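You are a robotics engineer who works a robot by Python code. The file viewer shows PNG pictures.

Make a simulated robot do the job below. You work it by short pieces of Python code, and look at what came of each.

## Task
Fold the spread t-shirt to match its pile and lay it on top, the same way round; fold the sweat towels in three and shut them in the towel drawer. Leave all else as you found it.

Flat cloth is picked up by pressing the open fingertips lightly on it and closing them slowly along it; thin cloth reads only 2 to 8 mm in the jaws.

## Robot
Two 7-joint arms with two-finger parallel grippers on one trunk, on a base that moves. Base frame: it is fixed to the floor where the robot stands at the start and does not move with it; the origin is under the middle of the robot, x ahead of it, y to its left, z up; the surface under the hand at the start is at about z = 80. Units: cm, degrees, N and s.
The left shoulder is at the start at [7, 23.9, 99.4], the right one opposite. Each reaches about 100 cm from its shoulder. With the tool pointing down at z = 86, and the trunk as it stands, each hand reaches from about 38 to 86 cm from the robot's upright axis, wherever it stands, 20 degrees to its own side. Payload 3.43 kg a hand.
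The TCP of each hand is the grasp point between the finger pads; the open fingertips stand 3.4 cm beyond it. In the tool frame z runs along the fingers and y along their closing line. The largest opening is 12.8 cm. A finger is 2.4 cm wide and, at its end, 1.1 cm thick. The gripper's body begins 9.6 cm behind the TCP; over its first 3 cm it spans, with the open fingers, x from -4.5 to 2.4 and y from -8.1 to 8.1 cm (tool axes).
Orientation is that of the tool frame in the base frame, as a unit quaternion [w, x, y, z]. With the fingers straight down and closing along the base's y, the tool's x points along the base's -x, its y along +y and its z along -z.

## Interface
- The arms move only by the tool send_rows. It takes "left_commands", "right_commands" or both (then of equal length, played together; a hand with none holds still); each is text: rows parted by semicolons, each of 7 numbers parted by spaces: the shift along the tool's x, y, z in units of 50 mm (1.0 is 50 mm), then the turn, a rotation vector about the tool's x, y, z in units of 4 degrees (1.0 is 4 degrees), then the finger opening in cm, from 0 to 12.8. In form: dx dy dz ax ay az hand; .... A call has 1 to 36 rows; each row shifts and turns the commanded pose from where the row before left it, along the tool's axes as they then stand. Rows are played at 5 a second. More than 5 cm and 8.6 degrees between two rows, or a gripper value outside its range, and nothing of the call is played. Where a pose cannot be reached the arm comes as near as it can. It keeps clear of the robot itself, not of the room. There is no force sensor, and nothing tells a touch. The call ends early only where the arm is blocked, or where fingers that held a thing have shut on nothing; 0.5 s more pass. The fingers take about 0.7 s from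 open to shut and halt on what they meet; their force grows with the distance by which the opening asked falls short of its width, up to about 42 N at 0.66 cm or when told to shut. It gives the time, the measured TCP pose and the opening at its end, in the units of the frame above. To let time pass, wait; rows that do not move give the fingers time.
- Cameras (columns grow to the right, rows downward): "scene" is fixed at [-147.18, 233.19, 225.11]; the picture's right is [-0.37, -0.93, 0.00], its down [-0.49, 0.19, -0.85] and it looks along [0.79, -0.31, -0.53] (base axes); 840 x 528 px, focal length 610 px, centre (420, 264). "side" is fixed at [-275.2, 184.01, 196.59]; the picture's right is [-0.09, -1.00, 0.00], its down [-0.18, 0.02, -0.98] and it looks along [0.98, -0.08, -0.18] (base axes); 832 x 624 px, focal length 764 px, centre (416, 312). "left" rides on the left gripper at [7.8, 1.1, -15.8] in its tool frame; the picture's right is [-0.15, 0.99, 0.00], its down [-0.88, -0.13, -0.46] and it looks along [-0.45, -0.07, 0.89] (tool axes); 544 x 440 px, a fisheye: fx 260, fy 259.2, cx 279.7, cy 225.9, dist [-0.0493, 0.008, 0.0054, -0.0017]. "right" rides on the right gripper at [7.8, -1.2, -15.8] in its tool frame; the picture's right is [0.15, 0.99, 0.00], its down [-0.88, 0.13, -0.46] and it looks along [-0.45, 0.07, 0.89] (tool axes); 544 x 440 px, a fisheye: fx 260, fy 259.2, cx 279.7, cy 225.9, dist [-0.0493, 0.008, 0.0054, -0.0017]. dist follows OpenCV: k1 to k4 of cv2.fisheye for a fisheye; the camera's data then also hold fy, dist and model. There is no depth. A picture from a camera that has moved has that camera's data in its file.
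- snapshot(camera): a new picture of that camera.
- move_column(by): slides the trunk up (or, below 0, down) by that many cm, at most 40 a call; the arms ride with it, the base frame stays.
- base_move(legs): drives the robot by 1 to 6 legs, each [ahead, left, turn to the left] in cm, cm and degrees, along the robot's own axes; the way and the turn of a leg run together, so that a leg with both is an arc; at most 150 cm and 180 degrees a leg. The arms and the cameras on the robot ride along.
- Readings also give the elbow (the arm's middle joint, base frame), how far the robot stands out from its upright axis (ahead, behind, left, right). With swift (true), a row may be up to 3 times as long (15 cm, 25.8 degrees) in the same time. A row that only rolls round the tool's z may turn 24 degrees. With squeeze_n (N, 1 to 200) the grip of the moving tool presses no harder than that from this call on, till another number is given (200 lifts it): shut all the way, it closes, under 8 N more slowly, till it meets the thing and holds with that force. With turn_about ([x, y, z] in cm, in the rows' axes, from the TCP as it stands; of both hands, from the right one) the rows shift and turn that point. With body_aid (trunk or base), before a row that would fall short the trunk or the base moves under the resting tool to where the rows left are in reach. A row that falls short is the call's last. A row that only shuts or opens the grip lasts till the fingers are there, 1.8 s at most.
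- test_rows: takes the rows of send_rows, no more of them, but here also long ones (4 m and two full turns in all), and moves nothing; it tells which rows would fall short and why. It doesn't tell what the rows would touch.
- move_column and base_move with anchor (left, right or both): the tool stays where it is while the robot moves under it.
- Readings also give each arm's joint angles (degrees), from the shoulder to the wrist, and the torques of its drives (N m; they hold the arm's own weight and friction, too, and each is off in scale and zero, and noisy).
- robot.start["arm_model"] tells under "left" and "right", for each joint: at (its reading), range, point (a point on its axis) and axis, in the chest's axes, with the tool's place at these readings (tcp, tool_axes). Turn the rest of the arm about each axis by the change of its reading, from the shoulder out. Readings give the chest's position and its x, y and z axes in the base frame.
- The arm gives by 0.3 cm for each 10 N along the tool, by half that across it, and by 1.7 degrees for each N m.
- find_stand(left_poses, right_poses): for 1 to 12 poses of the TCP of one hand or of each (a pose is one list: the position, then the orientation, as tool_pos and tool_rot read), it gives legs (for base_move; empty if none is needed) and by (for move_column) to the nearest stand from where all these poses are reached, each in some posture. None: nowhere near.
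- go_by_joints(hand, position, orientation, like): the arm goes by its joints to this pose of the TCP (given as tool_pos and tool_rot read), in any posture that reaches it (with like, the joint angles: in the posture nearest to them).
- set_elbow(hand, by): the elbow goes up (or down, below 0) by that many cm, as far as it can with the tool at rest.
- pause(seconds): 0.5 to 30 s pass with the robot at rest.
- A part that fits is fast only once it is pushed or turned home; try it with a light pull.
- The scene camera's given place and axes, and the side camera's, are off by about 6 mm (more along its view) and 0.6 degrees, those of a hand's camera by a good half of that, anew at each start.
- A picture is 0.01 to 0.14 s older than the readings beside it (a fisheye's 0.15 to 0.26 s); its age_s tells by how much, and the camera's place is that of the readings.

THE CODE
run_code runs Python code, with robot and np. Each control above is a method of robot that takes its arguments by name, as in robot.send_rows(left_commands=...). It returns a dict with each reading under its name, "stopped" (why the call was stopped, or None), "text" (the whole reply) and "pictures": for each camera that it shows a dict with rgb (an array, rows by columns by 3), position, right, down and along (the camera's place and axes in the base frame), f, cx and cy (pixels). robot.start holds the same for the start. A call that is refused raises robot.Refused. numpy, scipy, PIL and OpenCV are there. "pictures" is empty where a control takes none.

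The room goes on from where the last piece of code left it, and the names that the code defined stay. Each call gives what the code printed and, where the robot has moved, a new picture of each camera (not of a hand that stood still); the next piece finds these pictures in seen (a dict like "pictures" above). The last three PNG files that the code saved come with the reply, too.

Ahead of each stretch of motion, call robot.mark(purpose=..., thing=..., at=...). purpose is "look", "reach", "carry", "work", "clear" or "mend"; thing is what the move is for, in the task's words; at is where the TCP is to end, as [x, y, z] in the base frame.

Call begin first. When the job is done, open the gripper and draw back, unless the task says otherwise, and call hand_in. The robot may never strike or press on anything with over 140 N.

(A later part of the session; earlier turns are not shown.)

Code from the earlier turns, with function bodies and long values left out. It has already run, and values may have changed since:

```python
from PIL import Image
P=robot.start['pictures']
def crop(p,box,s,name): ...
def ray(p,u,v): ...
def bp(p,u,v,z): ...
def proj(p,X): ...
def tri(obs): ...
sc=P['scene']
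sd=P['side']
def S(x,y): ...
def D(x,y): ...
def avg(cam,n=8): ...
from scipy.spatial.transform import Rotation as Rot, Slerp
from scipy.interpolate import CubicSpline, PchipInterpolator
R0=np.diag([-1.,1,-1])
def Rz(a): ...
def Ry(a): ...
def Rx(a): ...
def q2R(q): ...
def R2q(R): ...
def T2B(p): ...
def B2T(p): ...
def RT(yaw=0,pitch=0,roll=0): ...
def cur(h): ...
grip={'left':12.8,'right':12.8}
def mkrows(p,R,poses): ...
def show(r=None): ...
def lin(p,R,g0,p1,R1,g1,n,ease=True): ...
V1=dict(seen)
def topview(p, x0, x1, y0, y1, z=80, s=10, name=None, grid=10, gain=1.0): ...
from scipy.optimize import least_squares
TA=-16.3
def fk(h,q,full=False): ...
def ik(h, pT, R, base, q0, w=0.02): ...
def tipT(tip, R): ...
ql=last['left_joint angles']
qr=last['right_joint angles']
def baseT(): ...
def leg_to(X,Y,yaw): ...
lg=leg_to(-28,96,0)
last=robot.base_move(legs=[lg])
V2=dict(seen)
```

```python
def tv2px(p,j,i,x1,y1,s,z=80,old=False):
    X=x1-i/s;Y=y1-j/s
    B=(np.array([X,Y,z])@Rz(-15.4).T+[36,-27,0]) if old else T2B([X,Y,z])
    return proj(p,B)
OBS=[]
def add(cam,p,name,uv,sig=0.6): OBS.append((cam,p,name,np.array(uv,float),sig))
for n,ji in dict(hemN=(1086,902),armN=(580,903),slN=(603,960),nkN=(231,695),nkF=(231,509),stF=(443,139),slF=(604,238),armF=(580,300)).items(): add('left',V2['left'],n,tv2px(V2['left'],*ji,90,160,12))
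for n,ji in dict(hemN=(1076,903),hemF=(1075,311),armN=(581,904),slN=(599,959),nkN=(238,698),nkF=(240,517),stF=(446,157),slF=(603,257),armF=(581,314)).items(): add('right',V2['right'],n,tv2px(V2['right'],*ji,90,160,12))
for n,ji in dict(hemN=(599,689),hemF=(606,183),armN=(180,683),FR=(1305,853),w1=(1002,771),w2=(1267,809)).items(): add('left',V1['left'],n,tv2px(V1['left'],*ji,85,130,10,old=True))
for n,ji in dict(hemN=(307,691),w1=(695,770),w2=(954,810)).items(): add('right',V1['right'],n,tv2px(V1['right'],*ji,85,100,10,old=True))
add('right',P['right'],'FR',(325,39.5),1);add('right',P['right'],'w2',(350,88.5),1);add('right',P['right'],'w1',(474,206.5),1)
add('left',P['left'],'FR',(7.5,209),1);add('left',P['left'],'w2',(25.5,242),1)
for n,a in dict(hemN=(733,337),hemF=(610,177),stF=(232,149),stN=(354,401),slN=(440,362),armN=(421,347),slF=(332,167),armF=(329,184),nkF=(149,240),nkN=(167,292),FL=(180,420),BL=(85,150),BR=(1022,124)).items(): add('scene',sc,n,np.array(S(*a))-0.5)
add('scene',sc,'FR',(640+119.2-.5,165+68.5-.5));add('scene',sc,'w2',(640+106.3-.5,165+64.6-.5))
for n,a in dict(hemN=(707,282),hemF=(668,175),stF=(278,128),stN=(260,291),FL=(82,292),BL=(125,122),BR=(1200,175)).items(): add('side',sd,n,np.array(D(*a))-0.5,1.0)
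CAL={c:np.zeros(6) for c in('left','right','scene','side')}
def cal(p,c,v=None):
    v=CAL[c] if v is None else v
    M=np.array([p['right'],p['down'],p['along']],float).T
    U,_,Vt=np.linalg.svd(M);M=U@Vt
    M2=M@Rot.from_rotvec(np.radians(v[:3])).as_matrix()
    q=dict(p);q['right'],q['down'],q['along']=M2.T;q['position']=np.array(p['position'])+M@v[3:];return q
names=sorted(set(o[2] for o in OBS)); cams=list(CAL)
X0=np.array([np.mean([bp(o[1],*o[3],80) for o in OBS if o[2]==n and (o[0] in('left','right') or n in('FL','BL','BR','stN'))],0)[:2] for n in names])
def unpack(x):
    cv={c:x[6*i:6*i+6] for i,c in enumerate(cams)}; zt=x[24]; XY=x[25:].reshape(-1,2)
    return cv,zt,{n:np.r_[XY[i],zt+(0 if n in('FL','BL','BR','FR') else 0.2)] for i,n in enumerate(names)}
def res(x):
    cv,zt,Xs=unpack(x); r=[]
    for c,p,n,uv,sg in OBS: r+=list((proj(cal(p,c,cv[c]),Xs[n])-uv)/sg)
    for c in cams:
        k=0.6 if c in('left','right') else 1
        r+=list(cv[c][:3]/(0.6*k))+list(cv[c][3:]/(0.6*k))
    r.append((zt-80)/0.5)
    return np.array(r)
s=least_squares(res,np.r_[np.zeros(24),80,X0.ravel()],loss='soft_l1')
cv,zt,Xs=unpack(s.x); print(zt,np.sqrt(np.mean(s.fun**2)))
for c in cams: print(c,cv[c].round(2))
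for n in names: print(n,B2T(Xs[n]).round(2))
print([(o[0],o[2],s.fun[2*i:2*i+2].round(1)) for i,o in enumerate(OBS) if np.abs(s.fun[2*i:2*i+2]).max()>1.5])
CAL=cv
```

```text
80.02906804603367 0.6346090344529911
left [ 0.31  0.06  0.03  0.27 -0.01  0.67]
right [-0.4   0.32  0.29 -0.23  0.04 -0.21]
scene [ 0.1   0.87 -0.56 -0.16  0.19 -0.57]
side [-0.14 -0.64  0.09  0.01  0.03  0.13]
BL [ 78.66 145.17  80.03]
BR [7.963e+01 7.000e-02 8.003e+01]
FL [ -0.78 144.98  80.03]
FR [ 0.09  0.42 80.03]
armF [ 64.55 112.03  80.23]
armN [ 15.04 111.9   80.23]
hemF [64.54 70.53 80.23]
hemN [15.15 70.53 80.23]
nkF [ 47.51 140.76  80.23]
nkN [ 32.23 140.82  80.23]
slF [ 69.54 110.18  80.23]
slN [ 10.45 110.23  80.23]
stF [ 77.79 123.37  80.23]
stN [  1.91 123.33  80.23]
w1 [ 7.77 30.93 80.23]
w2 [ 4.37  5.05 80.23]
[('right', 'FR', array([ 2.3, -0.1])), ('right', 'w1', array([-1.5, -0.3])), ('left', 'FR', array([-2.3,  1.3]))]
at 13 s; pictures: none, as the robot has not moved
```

```python
def C(V,c): return cal(V[c],c)
a=topview(C(V1,'left'),-2,44,26,68,83.4,16,grid=5); b=topview(C(V1,'right'),-2,44,26,68,83.4,16,grid=5)
Image.fromarray(np.hstack([a,b])).save('a.png')
cmd={h:cur(h) for h in('left','right')}
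def sync():
    for h in cmd: cmd[h]=cur(h)
def spl(h,wps,start=None):
    # wps: (rows, tip position in table frame, (yaw,pitch,roll) or R, opening); smooth path through them
    p0,Rs=start or cmd[h]
    ts=[0];ps=[B2T(p0+3.4*Rs[:,2])];Rl=[Rs];gs=[grip[h]]
    for n,p,o,g in wps:
        ts.append(ts[-1]+n);ps.append(np.array(p,float));Rl.append(RT(*o) if len(np.shape(o))==1 else o);gs.append(g)
    tt=np.arange(1,ts[-1]+1)
    def ip(v):
        v=np.array(v); f=PchipInterpolator([-1]+ts+[ts[-1]+1],np.concatenate([v[:1],v,v[-1:]])); 
        return 0.65*f(tt)+0.35*np.stack([np.interp(tt,ts,v[:,k]) for k in range(v.shape[1])],-1)
    pp=ip(ps)
    rv=[np.zeros(3)]
    if all(len(np.shape(w[2]))==1 for w in wps):
        e=Rot.from_matrix(Rz(-TA)@Rs@R0.T).as_euler('ZYX',degrees=True); e=np.array([e[0],-e[1],e[2]])
        e[0]+=360*np.round((wps[0][2][0]-e[0])/360)
        ee=ip([e]+[list(w[2])+[0]*(3-len(w[2])) for w in wps]); RR=[RT(*x) for x in ee]
    else:
        RR=Slerp(ts,Rot.from_matrix(Rl))(tt).as_matrix()
    gg=np.interp(tt,ts,gs)
    return [(T2B(pp[i])-3.4*RR[i][:,2],RR[i],gg[i]) for i in range(len(tt))]
def chk(h,tr,lim=1):
    p,R=cmd[h];m=[0,0]
    for p1,R1,g in tr:
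        m[0]=max(m[0],np.linalg.norm(p1-p));m[1]=max(m[1],np.degrees(Rot.from_matrix(R.T@R1).magnitude()));p,R=p1,R1
    return np.round(m,1)
def kwrows(L,R):
    kw={}
    if L is not None: kw['left_commands']=mkrows(*cmd['left'],L)
    if R is not None: kw['right_commands']=mkrows(*cmd['right'],R)
    return kw
def test(L=None,R=None):
    for h,tr in(('left',L),('right',R)):
        if tr is not None: print(h,len(tr),'rows, max step',chk(h,tr))
    t=robot.test_rows(**kwrows(L,R))['text'];print(t);return t.startswith('every')
def go(L=None,R=None,quiet=False,**kw):
    global last
    last=robot.send_rows(**kwrows(L,R),**kw)
    for h,tr in(('left',L),('right',R)):
        if tr is not None:
            cmd[h]=(tr[-1][0],tr[-1][1]);grip[h]=tr[-1][2]
            if not quiet: print(h,'tip',tip(h).round(2),'err',((cur(h)[0]-cmd[h][0])@Rz(TA)).round(2),'rot err',np.degrees(Rot.from_matrix(cur(h)[1]@cmd[h][1].T).as_rotvec()).round(1),'open',last[h+'_opening'],'q',last[h+'_joint angles'],'tq',last[h+'_joint torques'])
    if last['stopped'] or 'short' in last['text']: print('!!',last['text']); 
    return not last['stopped']
def tip(h): p,R=cur(h); return B2T(p+3.4*R[:,2])
def mark(purpose,thing,tipT_): robot.mark(purpose=purpose,thing=thing,at=T2B(np.array(tipT_,float)+[0,0,3.4]).round(1).tolist())
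L=spl('left',[(16,(6.3,122,84),(0,3),4.4)]);R=spl('right',[(16,(16.8,73.9,84),(0,8),4.4)])
test(L,R)
L+=spl('left',[(3,(6.3,122,79.8),(0,3),4.4),(6,(25,120,97),(0,-10),0),(7,(46,120,81.5),(0,-25),0)],start=L[-1][:2])
R+=spl('right',[(3,(16.8,73.9,79.8),(0,8),4.4),(6,(26,76,88),(0,-10),0),(7,(35,76,81.5),(0,-30),0)],start=R[-1][:2])
test(L,R)
```

```text
left 16 rows, max step [4.2 1.3]
right 16 rows, max step [3.8 1.2]
left hand would fall short: row 15 (row 15: joint 4 at its end (1 is at the shoulder); short by 1.2 cm and 0.0 degrees; the last pose is in reach with the trunk moved by 5.0 cm; with body_aid the robot looks for a place from which the rows are in reach)
left 32 rows, max step [5.4 2.6]
right 32 rows, max step [3.8 3.6]
left hand would fall short: row 15, 16, 31, 32 (row 15: joint 4 at its end (1 is at the shoulder); short by 1.2 cm and 0.0 degrees; no clear posture reaches the last pose from here; it does with the base 10.0 cm ahead and 0.0 to the left and the trunk moved by -15.0; it does with the tool turned by [-8.0, -29.0, 0.0] degrees about the base axes; with body_aid the robot looks for a place from which the rows are in reach)
at 13 s; pictures: scene, side, a.png
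```

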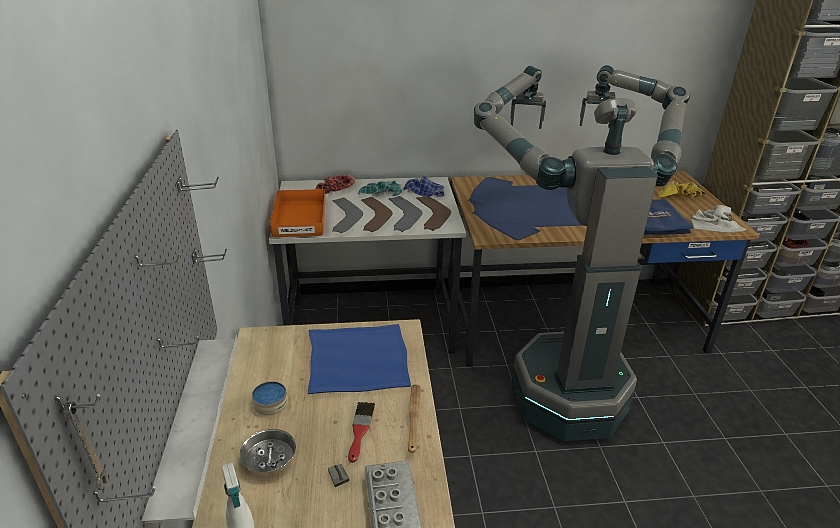

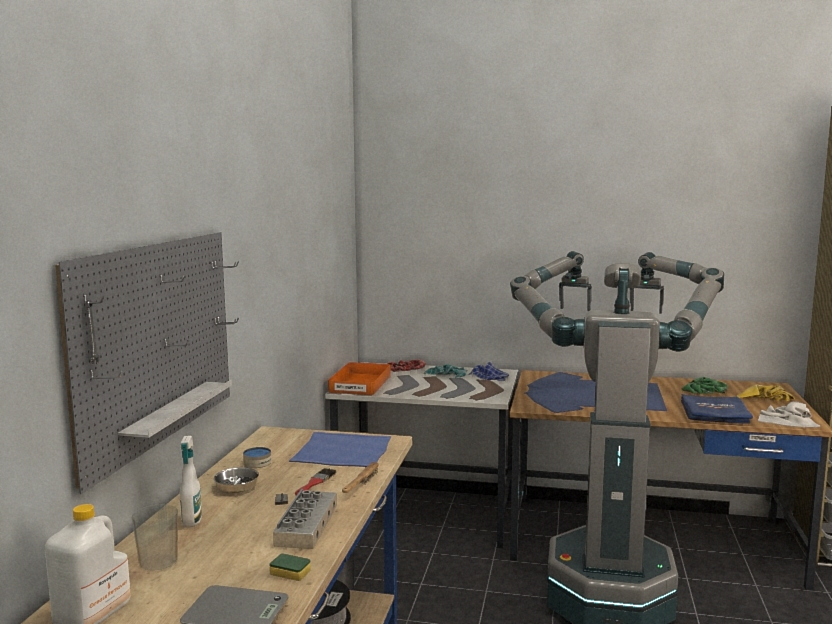

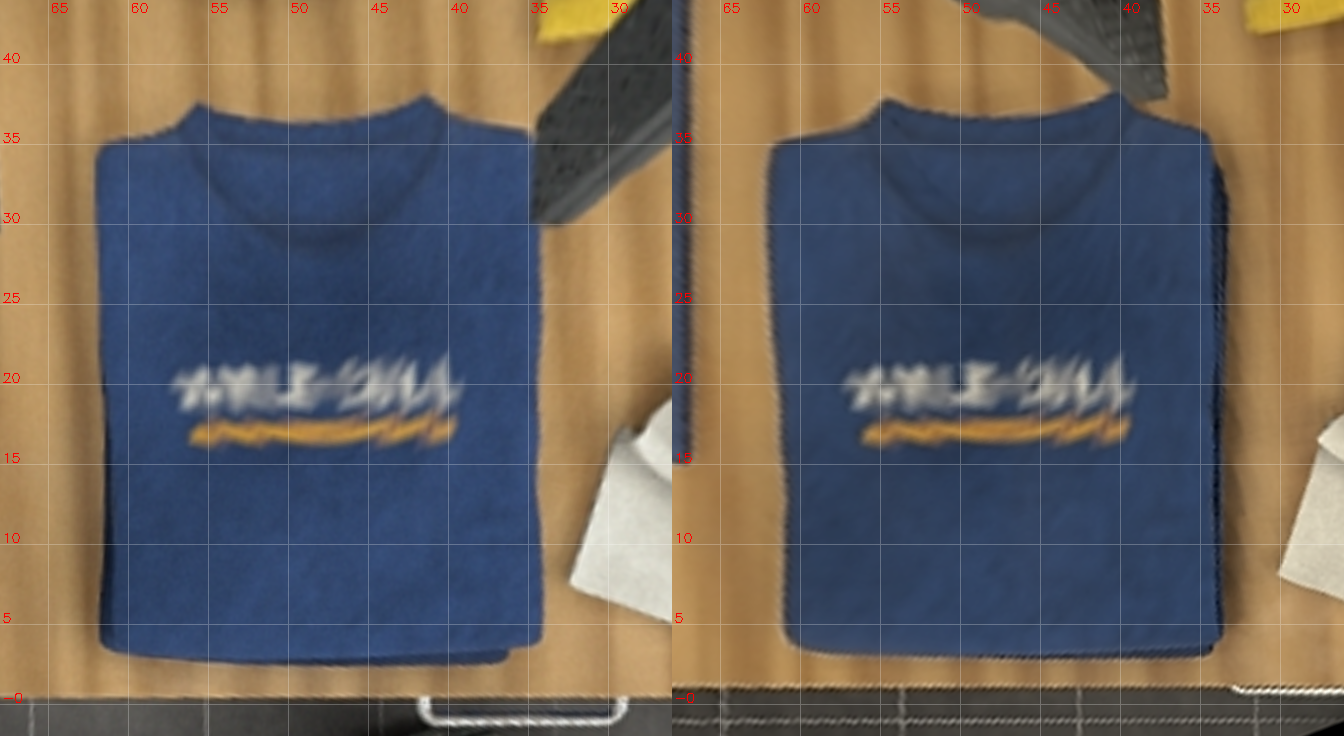

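```python
L=spl('left',[(11,(14,121,95),(-3,0),5),(5,(6.5,122,83),(0,-1),4.4)]);R=spl('right',[(16,(16.8,73.9,83),(0,8),4.4)])
if test(L,R):
    mark('reach','t-shirt near sleeve and hem corner',(6.5,122,80))
    go(L,R); show()
```

```text
left 16 rows, max step [4.1 1.7]
right 16 rows, max step [3.8 1.2]
every row is in reach
left tip [  6.48 121.93  82.97] err [-0.03 -0.08 -0.03] rot err [ 0.1 -0.1  0.1] open 4.3 q [71.3, 57.4, -101.5, 141.5, 62.9, -81.7, 86.6] tq [16.77, 3.03, 6.42, 3.57, 0.01, -0.05, -0.16]
right tip [16.75 73.83 83.  ] err [-0.07 -0.07 -0.01] rot err [-0.2 -0.2 -0.1] open 4.4 q [86.1, 48.4, -115.9, 132.8, -121.2, 71.5, -87.6] tq [19.4, 0.96, 8.95, 2.45, -0.2, 0.23, 0.09]
left T [  6.53 121.92  86.37] ypr [ 0.1 -0.9  0.1] open 4.3 q [71.3, 57.4, -101.5, 141.5, 62.9, -81.7, 86.6] elbT [  2. 155. 117.]
right T [16.26 73.83 86.36] ypr [-0.1  8.2 -0.1] open 4.4 q [86.1, 48.4, -115.9, 132.8, -121.2, 71.5, -87.6] elbT [  9.  42. 122.]
t 16.8 stopped None baseT [-28.6  96.6] 0.8 chest z 125.42
at 17 s; pictures: scene, right, left, side
```

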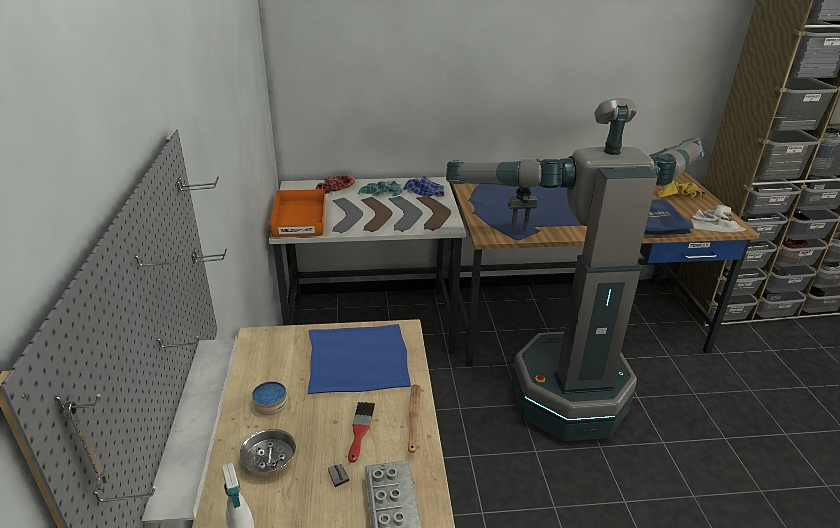

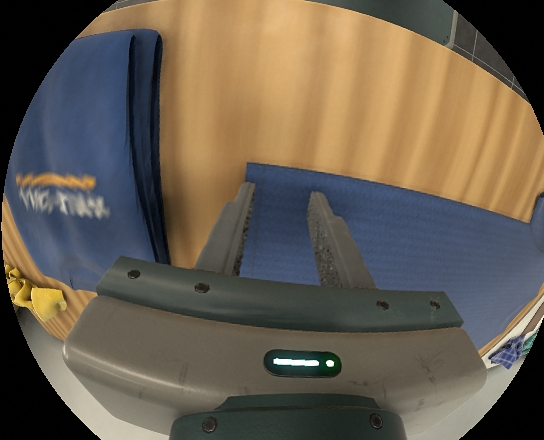

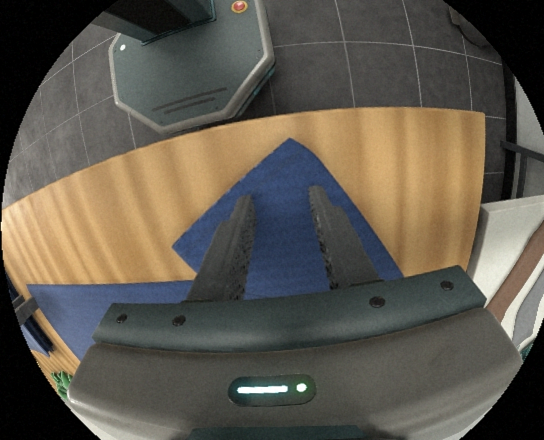

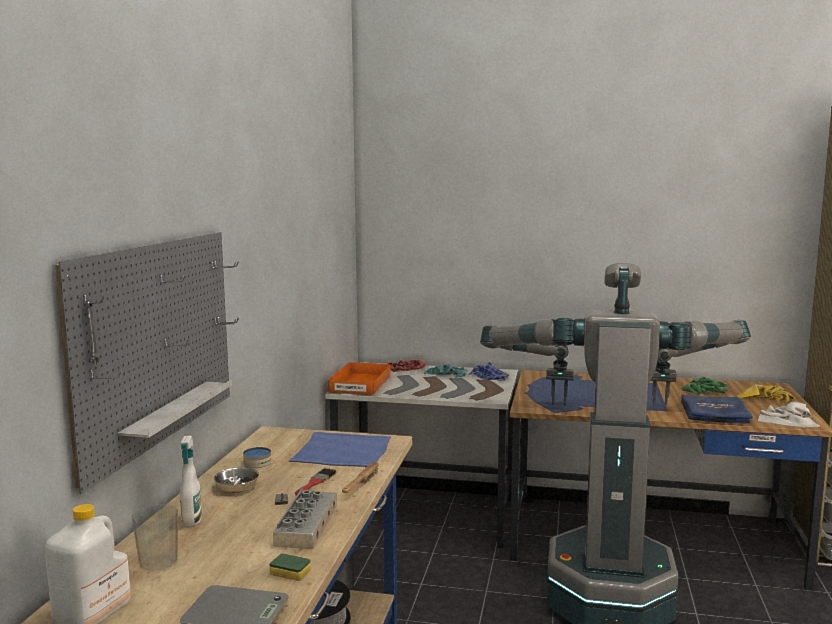

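```python
V3=dict(seen)
print(B2T(bp(C(V3,'right'),247,162.5,80.2)),B2T(bp(C(V3,'left'),290,138,80.2)),B2T(bp(C(V3,'left'),172,246,80.2)))
tq0={h:np.array(last[h+'_joint torques']) for h in cmd}
L=spl('left',[(3,(6.4,122,80.6),(0,-1),4.4),(3,(6.4,122,79.85),(0,-1),4.4)]);R=spl('right',[(3,(16.8,73.9,80.75),(0,8),4.4),(3,(16.8,73.9,80.0),(0,8),4.4)])
go(L,R)
for h in cmd: print(h,np.array(last[h+'_joint torques'])-tq0[h])
```

```text
[14.93648947 70.48133019 80.2       ] [  1.78617352 123.57176054  80.2       ] [ 10.31213953 110.19577713  80.2       ]
left tip [  6.42 121.89  80.29] err [-0.   -0.11  0.44] rot err [-0.1 -0.3  0.1] open 4.3 q [68.0, 56.7, -102.6, 139.1, 58.9, -79.8, 86.0] tq [12.04, 3.03, 3.73, 2.48, 0.02, 0.31, -0.18]
right tip [16.76 73.85 80.35] err [-0.05 -0.03  0.34] rot err [-0.3 -0.2 -0.1] open 4.4 q [83.5, 47.4, -117.6, 130.5, -124.6, 69.5, -87.1] tq [17.05, 1.21, 6.86, 1.28, -0.32, 0.03, 0.14]
left [-4.73  0.   -2.69 -1.09  0.01  0.36 -0.02]
right [-2.35  0.25 -2.09 -1.17 -0.12 -0.2   0.05]
at 18 s; pictures: scene, right, left, side
```

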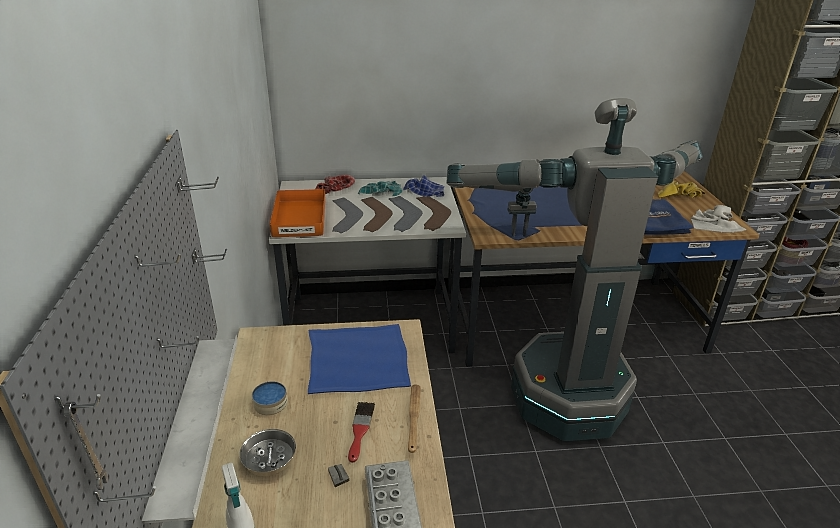

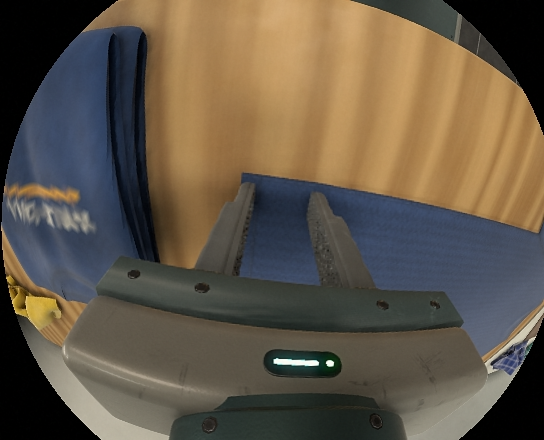

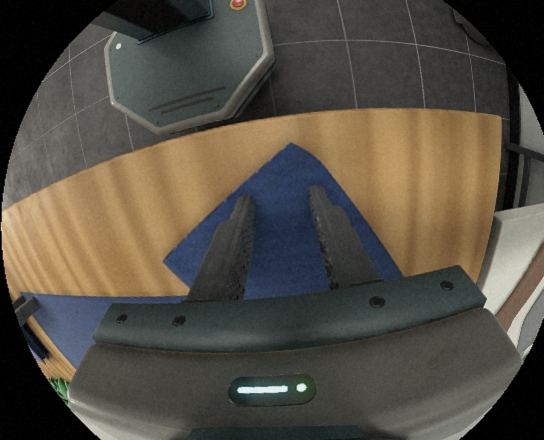

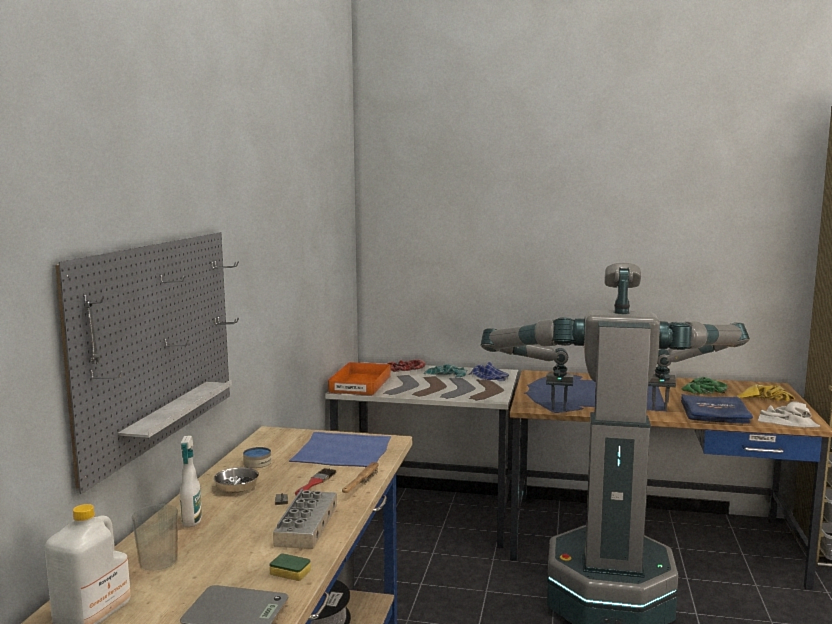

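```python
def pinch_rows(h,gs,shift=0.0,dz=0.0,start=None,g0=None):
    # close through openings gs; shift=+1/-1 keeps the finger on the tool's +y/-y side at rest
    p,R=start or cmd[h]; g0=grip[h] if g0 is None else g0
    return [(p+R[:,1]*shift*(g0-max(g,0.4))/2+[0,0,dz*min(1,(i+1)/2)],R,g) for i,g in enumerate(gs)]
mark('reach','t-shirt near sleeve and hem corner',(6.4,120,80))
gs=[3.9,3.4,2.9,2.4,1.9,1.4,0.7,0,0]
L=pinch_rows('left',gs,-1);R=pinch_rows('right',gs,+1)
go(L,R)
for h in cmd: print(h,np.array(last[h+'_joint torques'])-tq0[h])
def hc(name='a.png',box=(170,90,400,310),s=3.5,V=None,gain=1.3,cams=('left','right')):
    V=V or {c:robot.snapshot(camera=c)['pictures'][c] for c in cams}
    ims=[np.array(Image.fromarray(V[c]['rgb']).crop(box).resize((int((box[2]-box[0])*s),int((box[3]-box[1])*s)),Image.LANCZOS)) for c in cams]
    Image.fromarray(np.clip(np.hstack(ims)*gain,0,255).astype(np.uint8)).save(name); return V
_=hc()
```

```text
left tip [  6.38 119.99  80.29] err [-0.03 -0.02  0.44] rot err [ 0.2 -0.2  0.1] open 0.37 q [67.6, 53.4, -102.0, 139.3, 58.8, -81.7, 89.1] tq [12.43, 1.55, 3.42, 2.44, -0.13, 0.91, -0.08]
right tip [16.79 75.67 80.34] err [-0.01 -0.23  0.34] rot err [-0.1  0.   0.3] open 0.51 q [83.0, 44.7, -116.6, 130.1, -123.9, 70.6, -85.6] tq [16.16, 0.63, 6.72, 2.93, 0.11, -0.61, 0.24]
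left [-4.34 -1.48 -3.   -1.13 -0.14  0.96  0.08]
right [-3.24 -0.33 -2.23  0.48  0.31 -0.84  0.15]
at 21 s; pictures: scene, right, left, side, a.png
```

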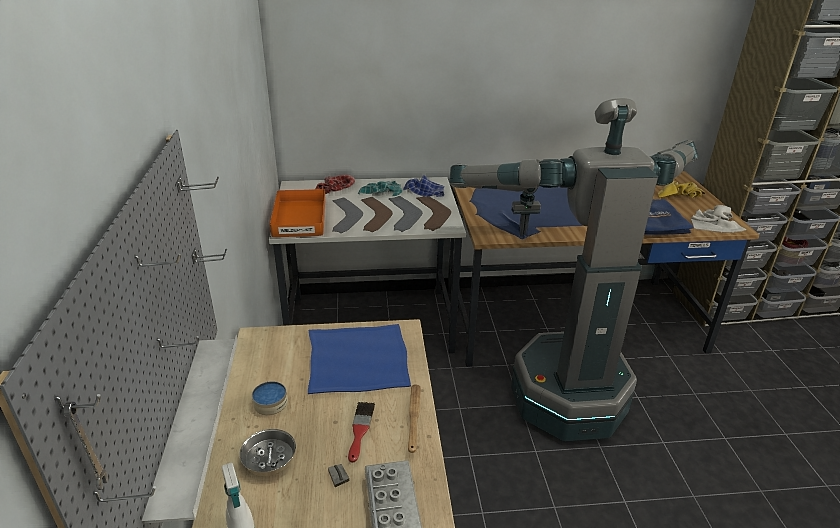

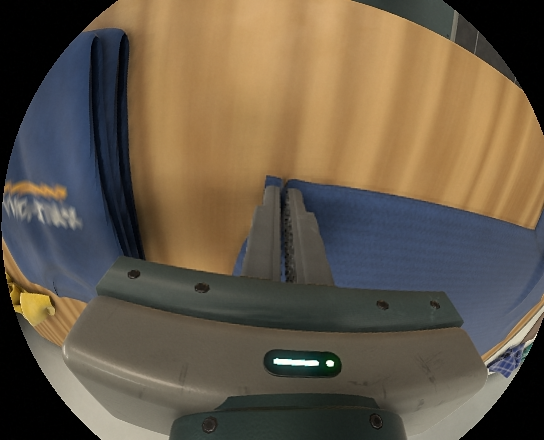

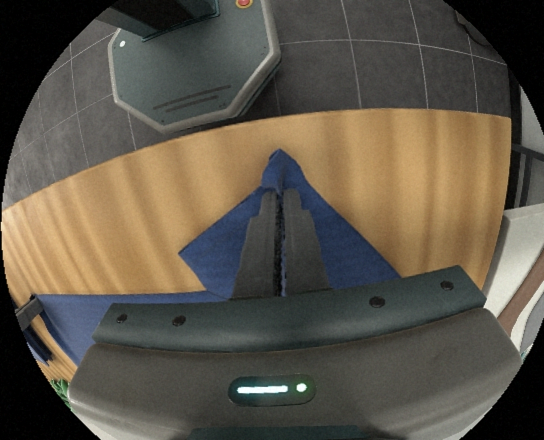

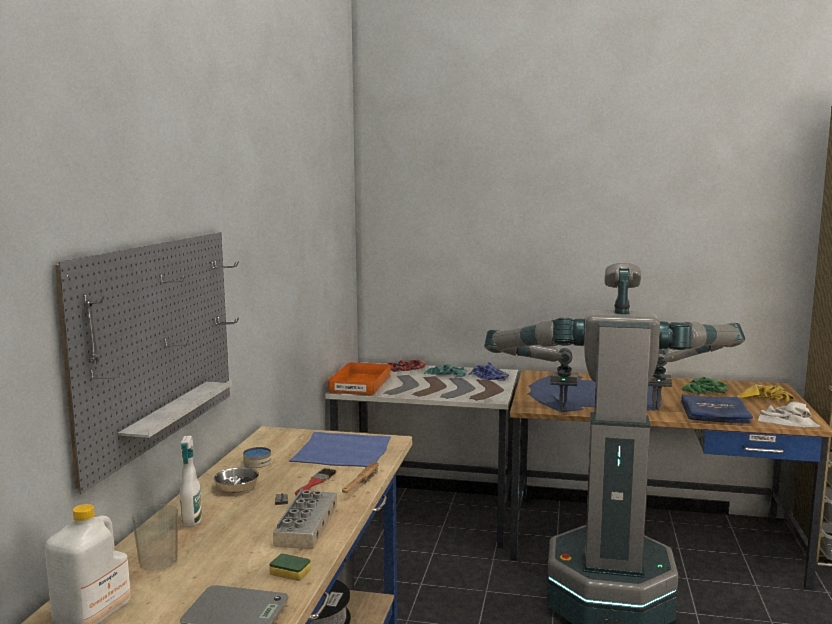

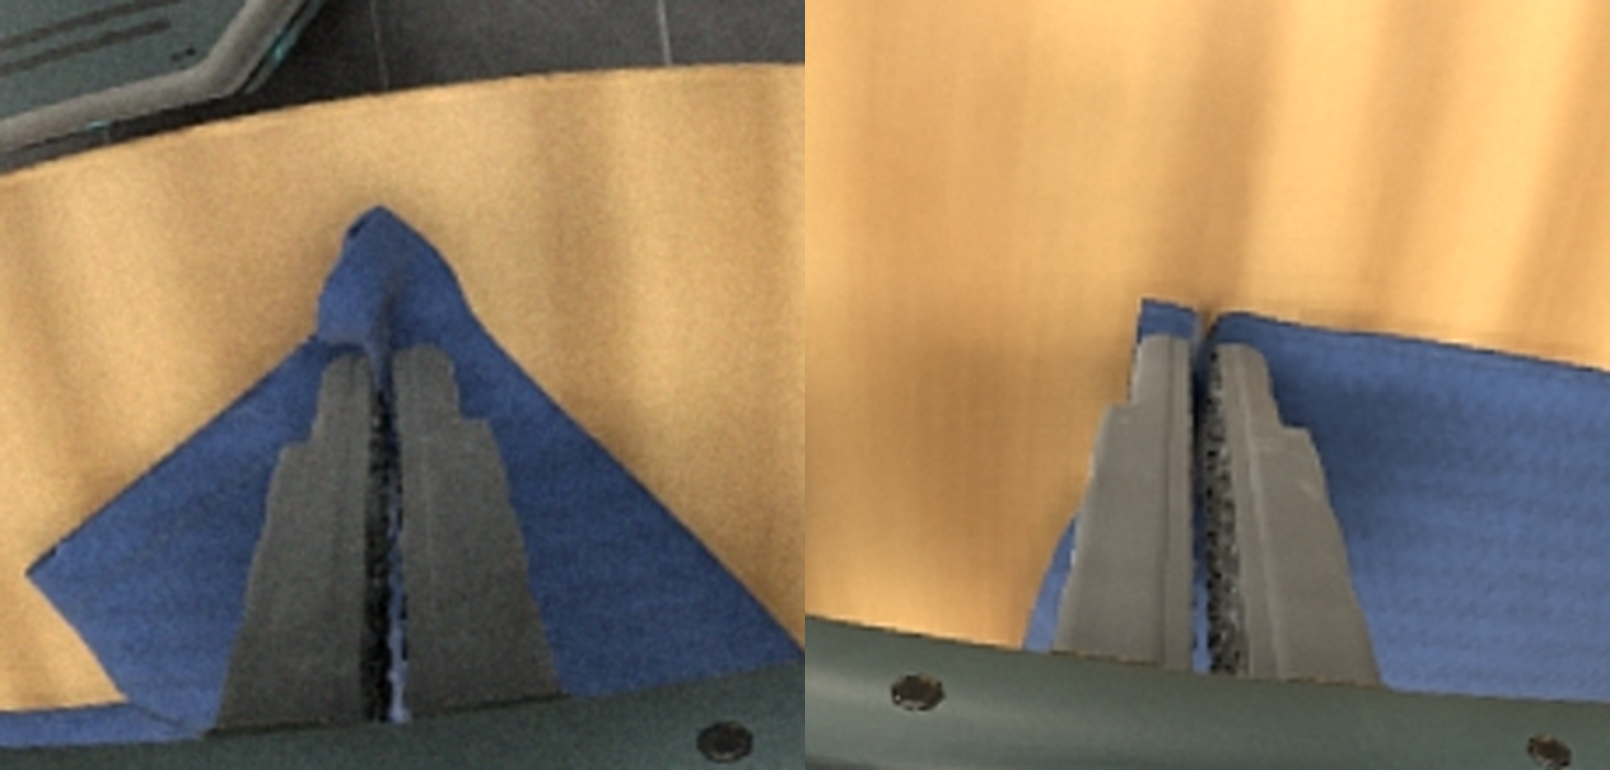

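```python
mark('work','t-shirt near side',(43,120,81))
L=spl('left',[(3,(9,120,84),(0,-3),0),(4,(17,120,92),(0,-10),0),(4,(26,120,96),(0,-20),0)])
R=spl('right',[(3,(18,75.8,82),(0,4),0),(4,(21.7,75.8,85.6),(0,-6),0),(4,(26,75.8,87.3),(0,-18),0)])
if test(L,R):
    go(L,R)
    Va={c:robot.snapshot(camera=c)['pictures'][c] for c in('left','right')}
    _=hc(V=Va,box=(0,0,544,340),s=1.6)
```

```text
left 11 rows, max step [3.1 3. ]
right 11 rows, max step [1.6 3.6]
every row is in reach
left tip [ 25.99 119.91  96.02] err [-0.03 -0.09  0.03] rot err [ 0.  -0.3  0.1] open 0.36 q [87.4, 39.9, -91.7, 95.2, 103.6, -98.1, 55.6] tq [27.31, -1.1, 9.2, 0.0, 0.15, -0.25, -0.17]
right tip [25.91 75.75 87.4 ] err [-0.09 -0.06  0.1 ] rot err [ 0.2 -0.   0.2] open 0.5 q [90.7, 36.1, -110.0, 95.4, -75.7, 79.8, -124.3] tq [26.27, 0.06, 10.3, -0.18, 0.06, 0.32, 0.12]
at 24 s; pictures: scene, right, left, side, a.png
```

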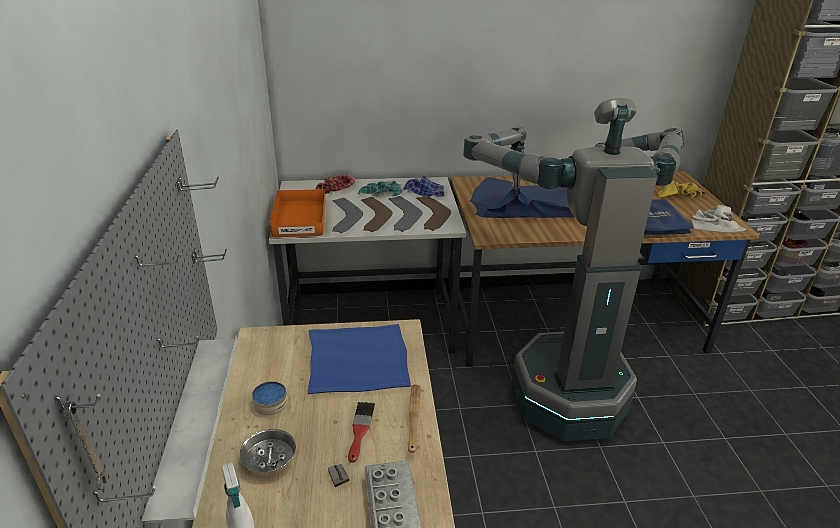

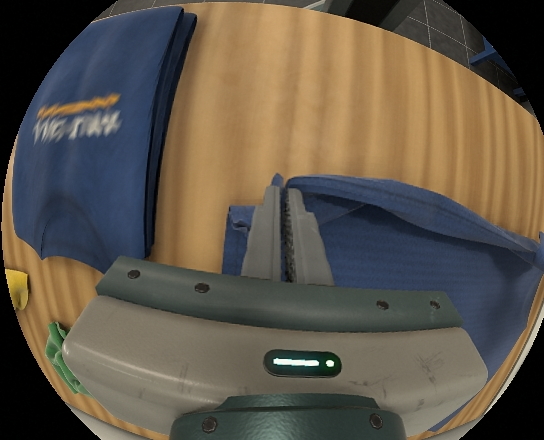

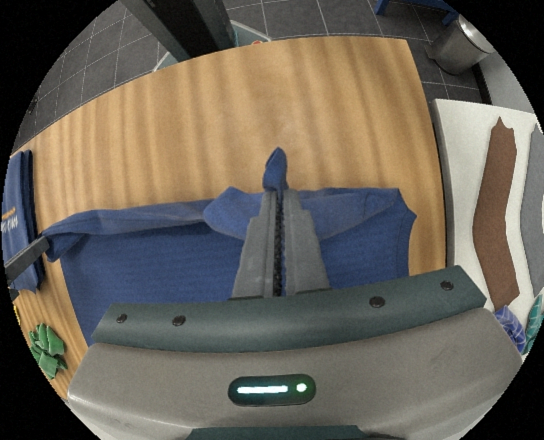

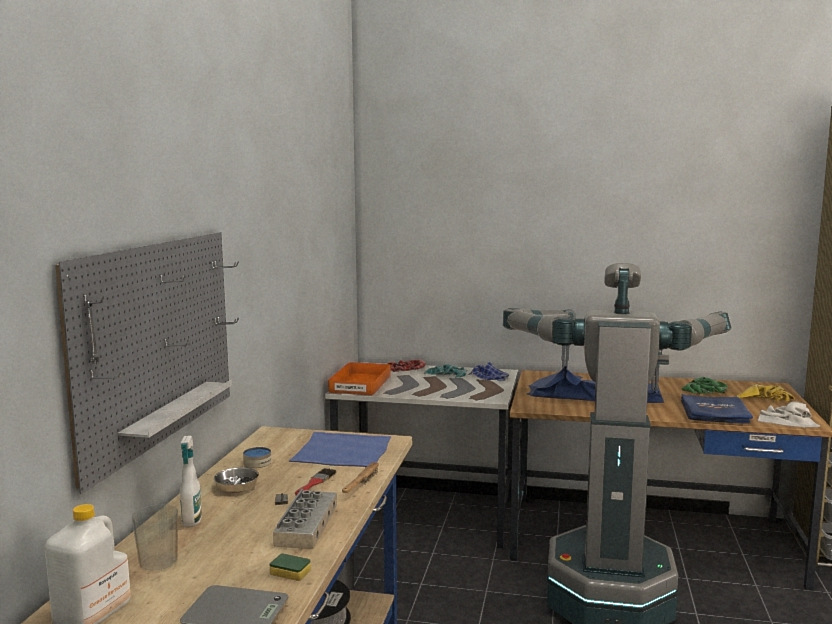

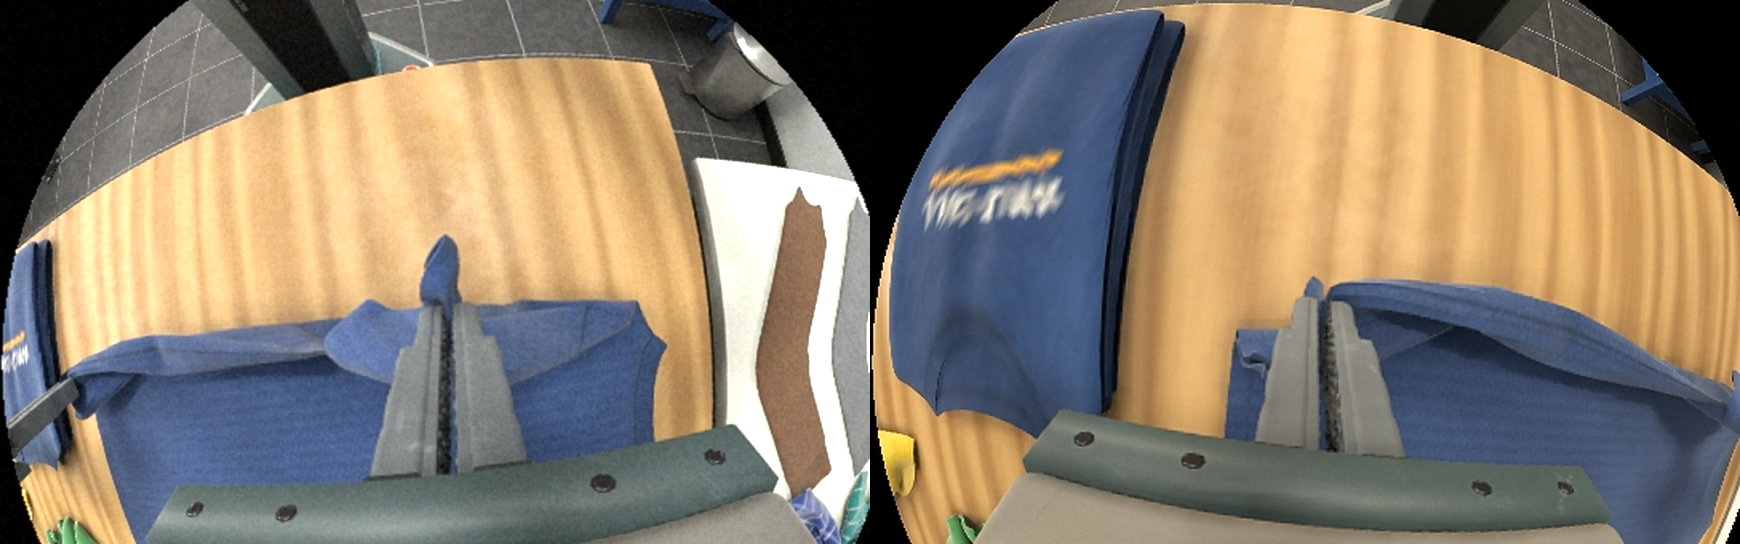

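```python
def tv2(V,x0,x1,y0,y1,z=80.2,s=12,name='a.png',cams=('left','right'),grid=5,gain=1.3,horiz=False):
    ims=[topview(C(V,c),x0,x1,y0,y1,z,s,grid=grid,gain=gain) for c in cams]
    Image.fromarray((np.hstack if horiz else np.vstack)(ims)).save(name)
tv2(Va,10,55,60,150,s=14)
crop(seen['scene'],(450,150,600,250),8,'b.png')
```

```text
at 24 s; pictures: a.png, b.png
```

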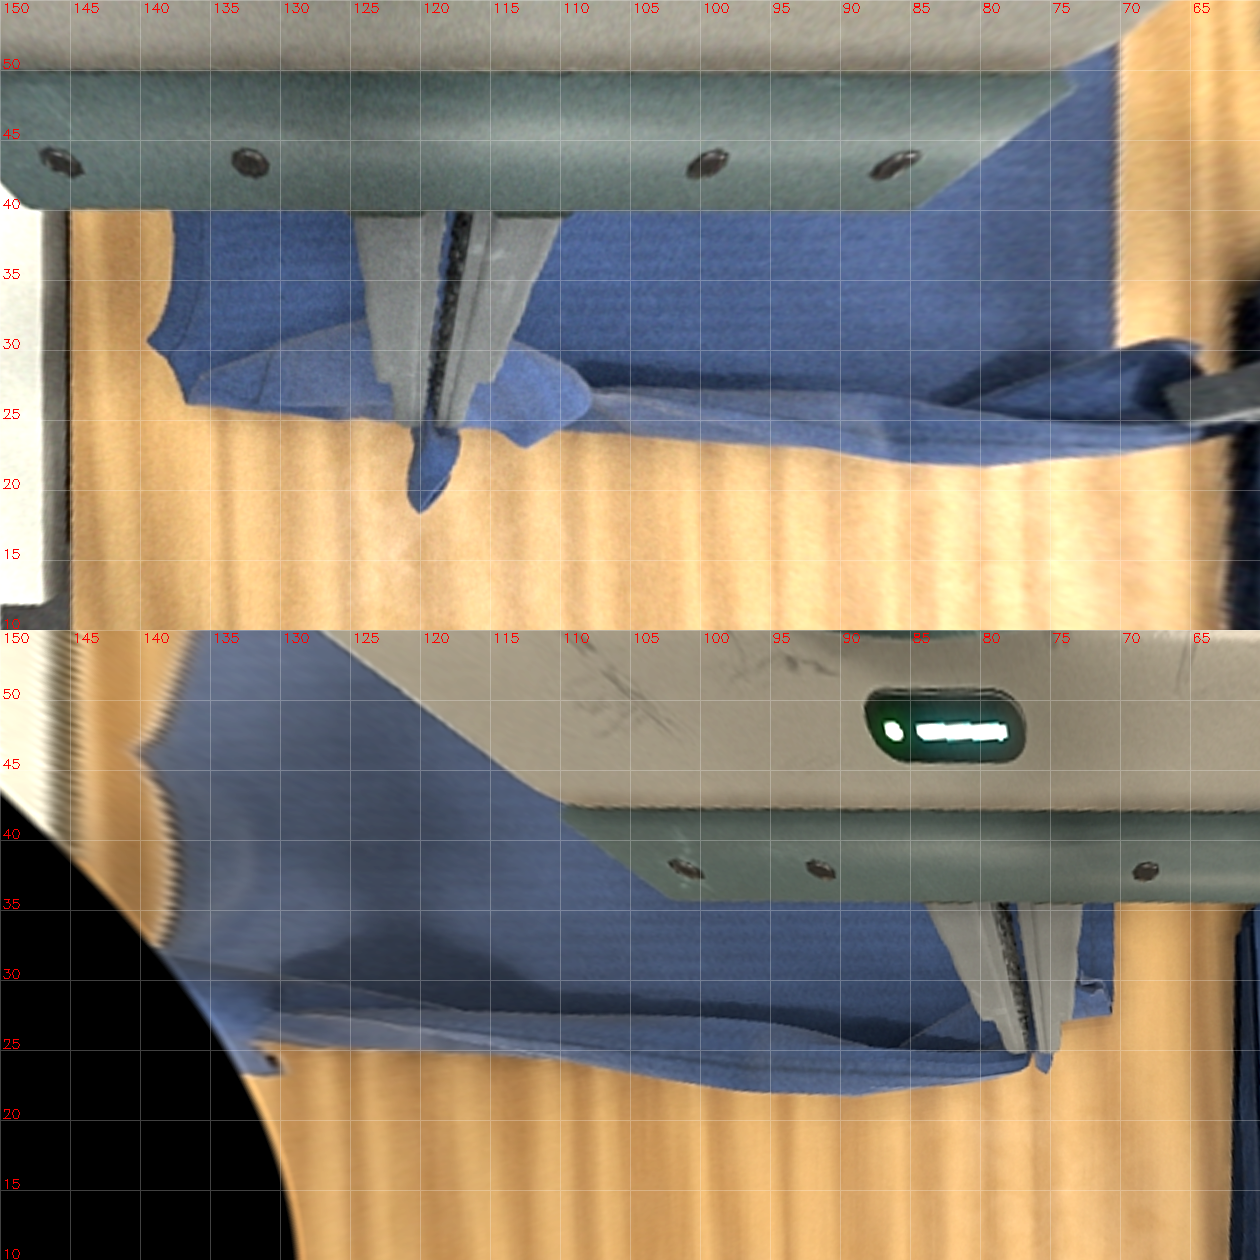

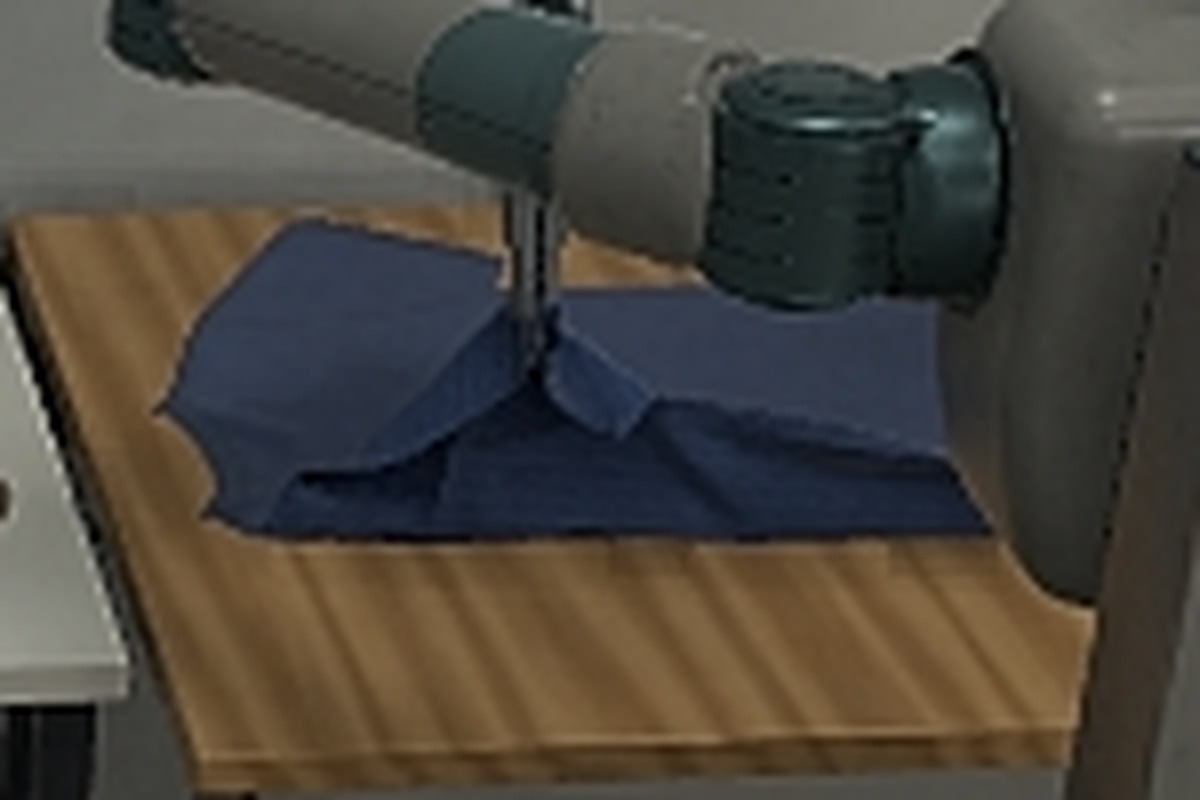

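```python
lg=leg_to(-14,96.6,0.8);print(lg)
last=robot.base_move(legs=[lg],anchor='both'); show(); sync()
L=spl('left',[(5,(34,120,89.5),(0,-33),0),(5,(41,120,82.5),(0,-45),0)])
R=spl('right',[(5,(29.5,75.8,85),(0,-34),0),(5,(32.5,75.8,82.3),(0,-48),0)])
if test(L,R):
    go(L,R)
    Va={c:robot.snapshot(camera=c)['pictures'][c] for c in('left','right')}
    tv2(Va,10,55,60,150,s=14)
```

```text
[np.float64(14.6), np.float64(-0.18), np.float64(-0.0)]
left T [ 27.02 119.9   99.24] ypr [  0.  -20.1  -0.3] open 0.36 q [86.4, 50.2, -91.9, 123.9, 104.7, -93.0, 73.3] elbT [ 22. 151. 123.]
right T [26.87 75.76 90.6 ] ypr [  0.3 -17.9   0.1] open 0.5 q [91.1, 44.3, -112.9, 123.6, -83.8, 74.6, -103.9] elbT [ 26.  45. 125.]
t 27.8 stopped None baseT [-14.2  96.4] 0.5 chest z 125.3
left 10 rows, max step [2.7 3.1]
right 10 rows, max step [1.3 3.9]
every row is in reach
left tip [ 41.03 119.97  82.45] err [ 0.03 -0.03 -0.05] rot err [-0.  0.  0.] open 0.36 q [73.5, 22.9, -96.5, 54.3, 108.4, -109.0, 32.4] tq [31.41, 0.82, 6.65, 0.61, 0.14, -0.55, -0.14]
right tip [32.55 75.82 82.35] err [0.05 0.02 0.04] rot err [-0.   0.1  0.1] open 0.5 q [79.5, 28.8, -112.1, 77.1, -58.0, 94.8, -136.2] tq [27.11, 1.26, 8.95, -0.22, 0.26, 0.66, 0.14]
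at 31 s; pictures: scene, right, left, side, a.png
```

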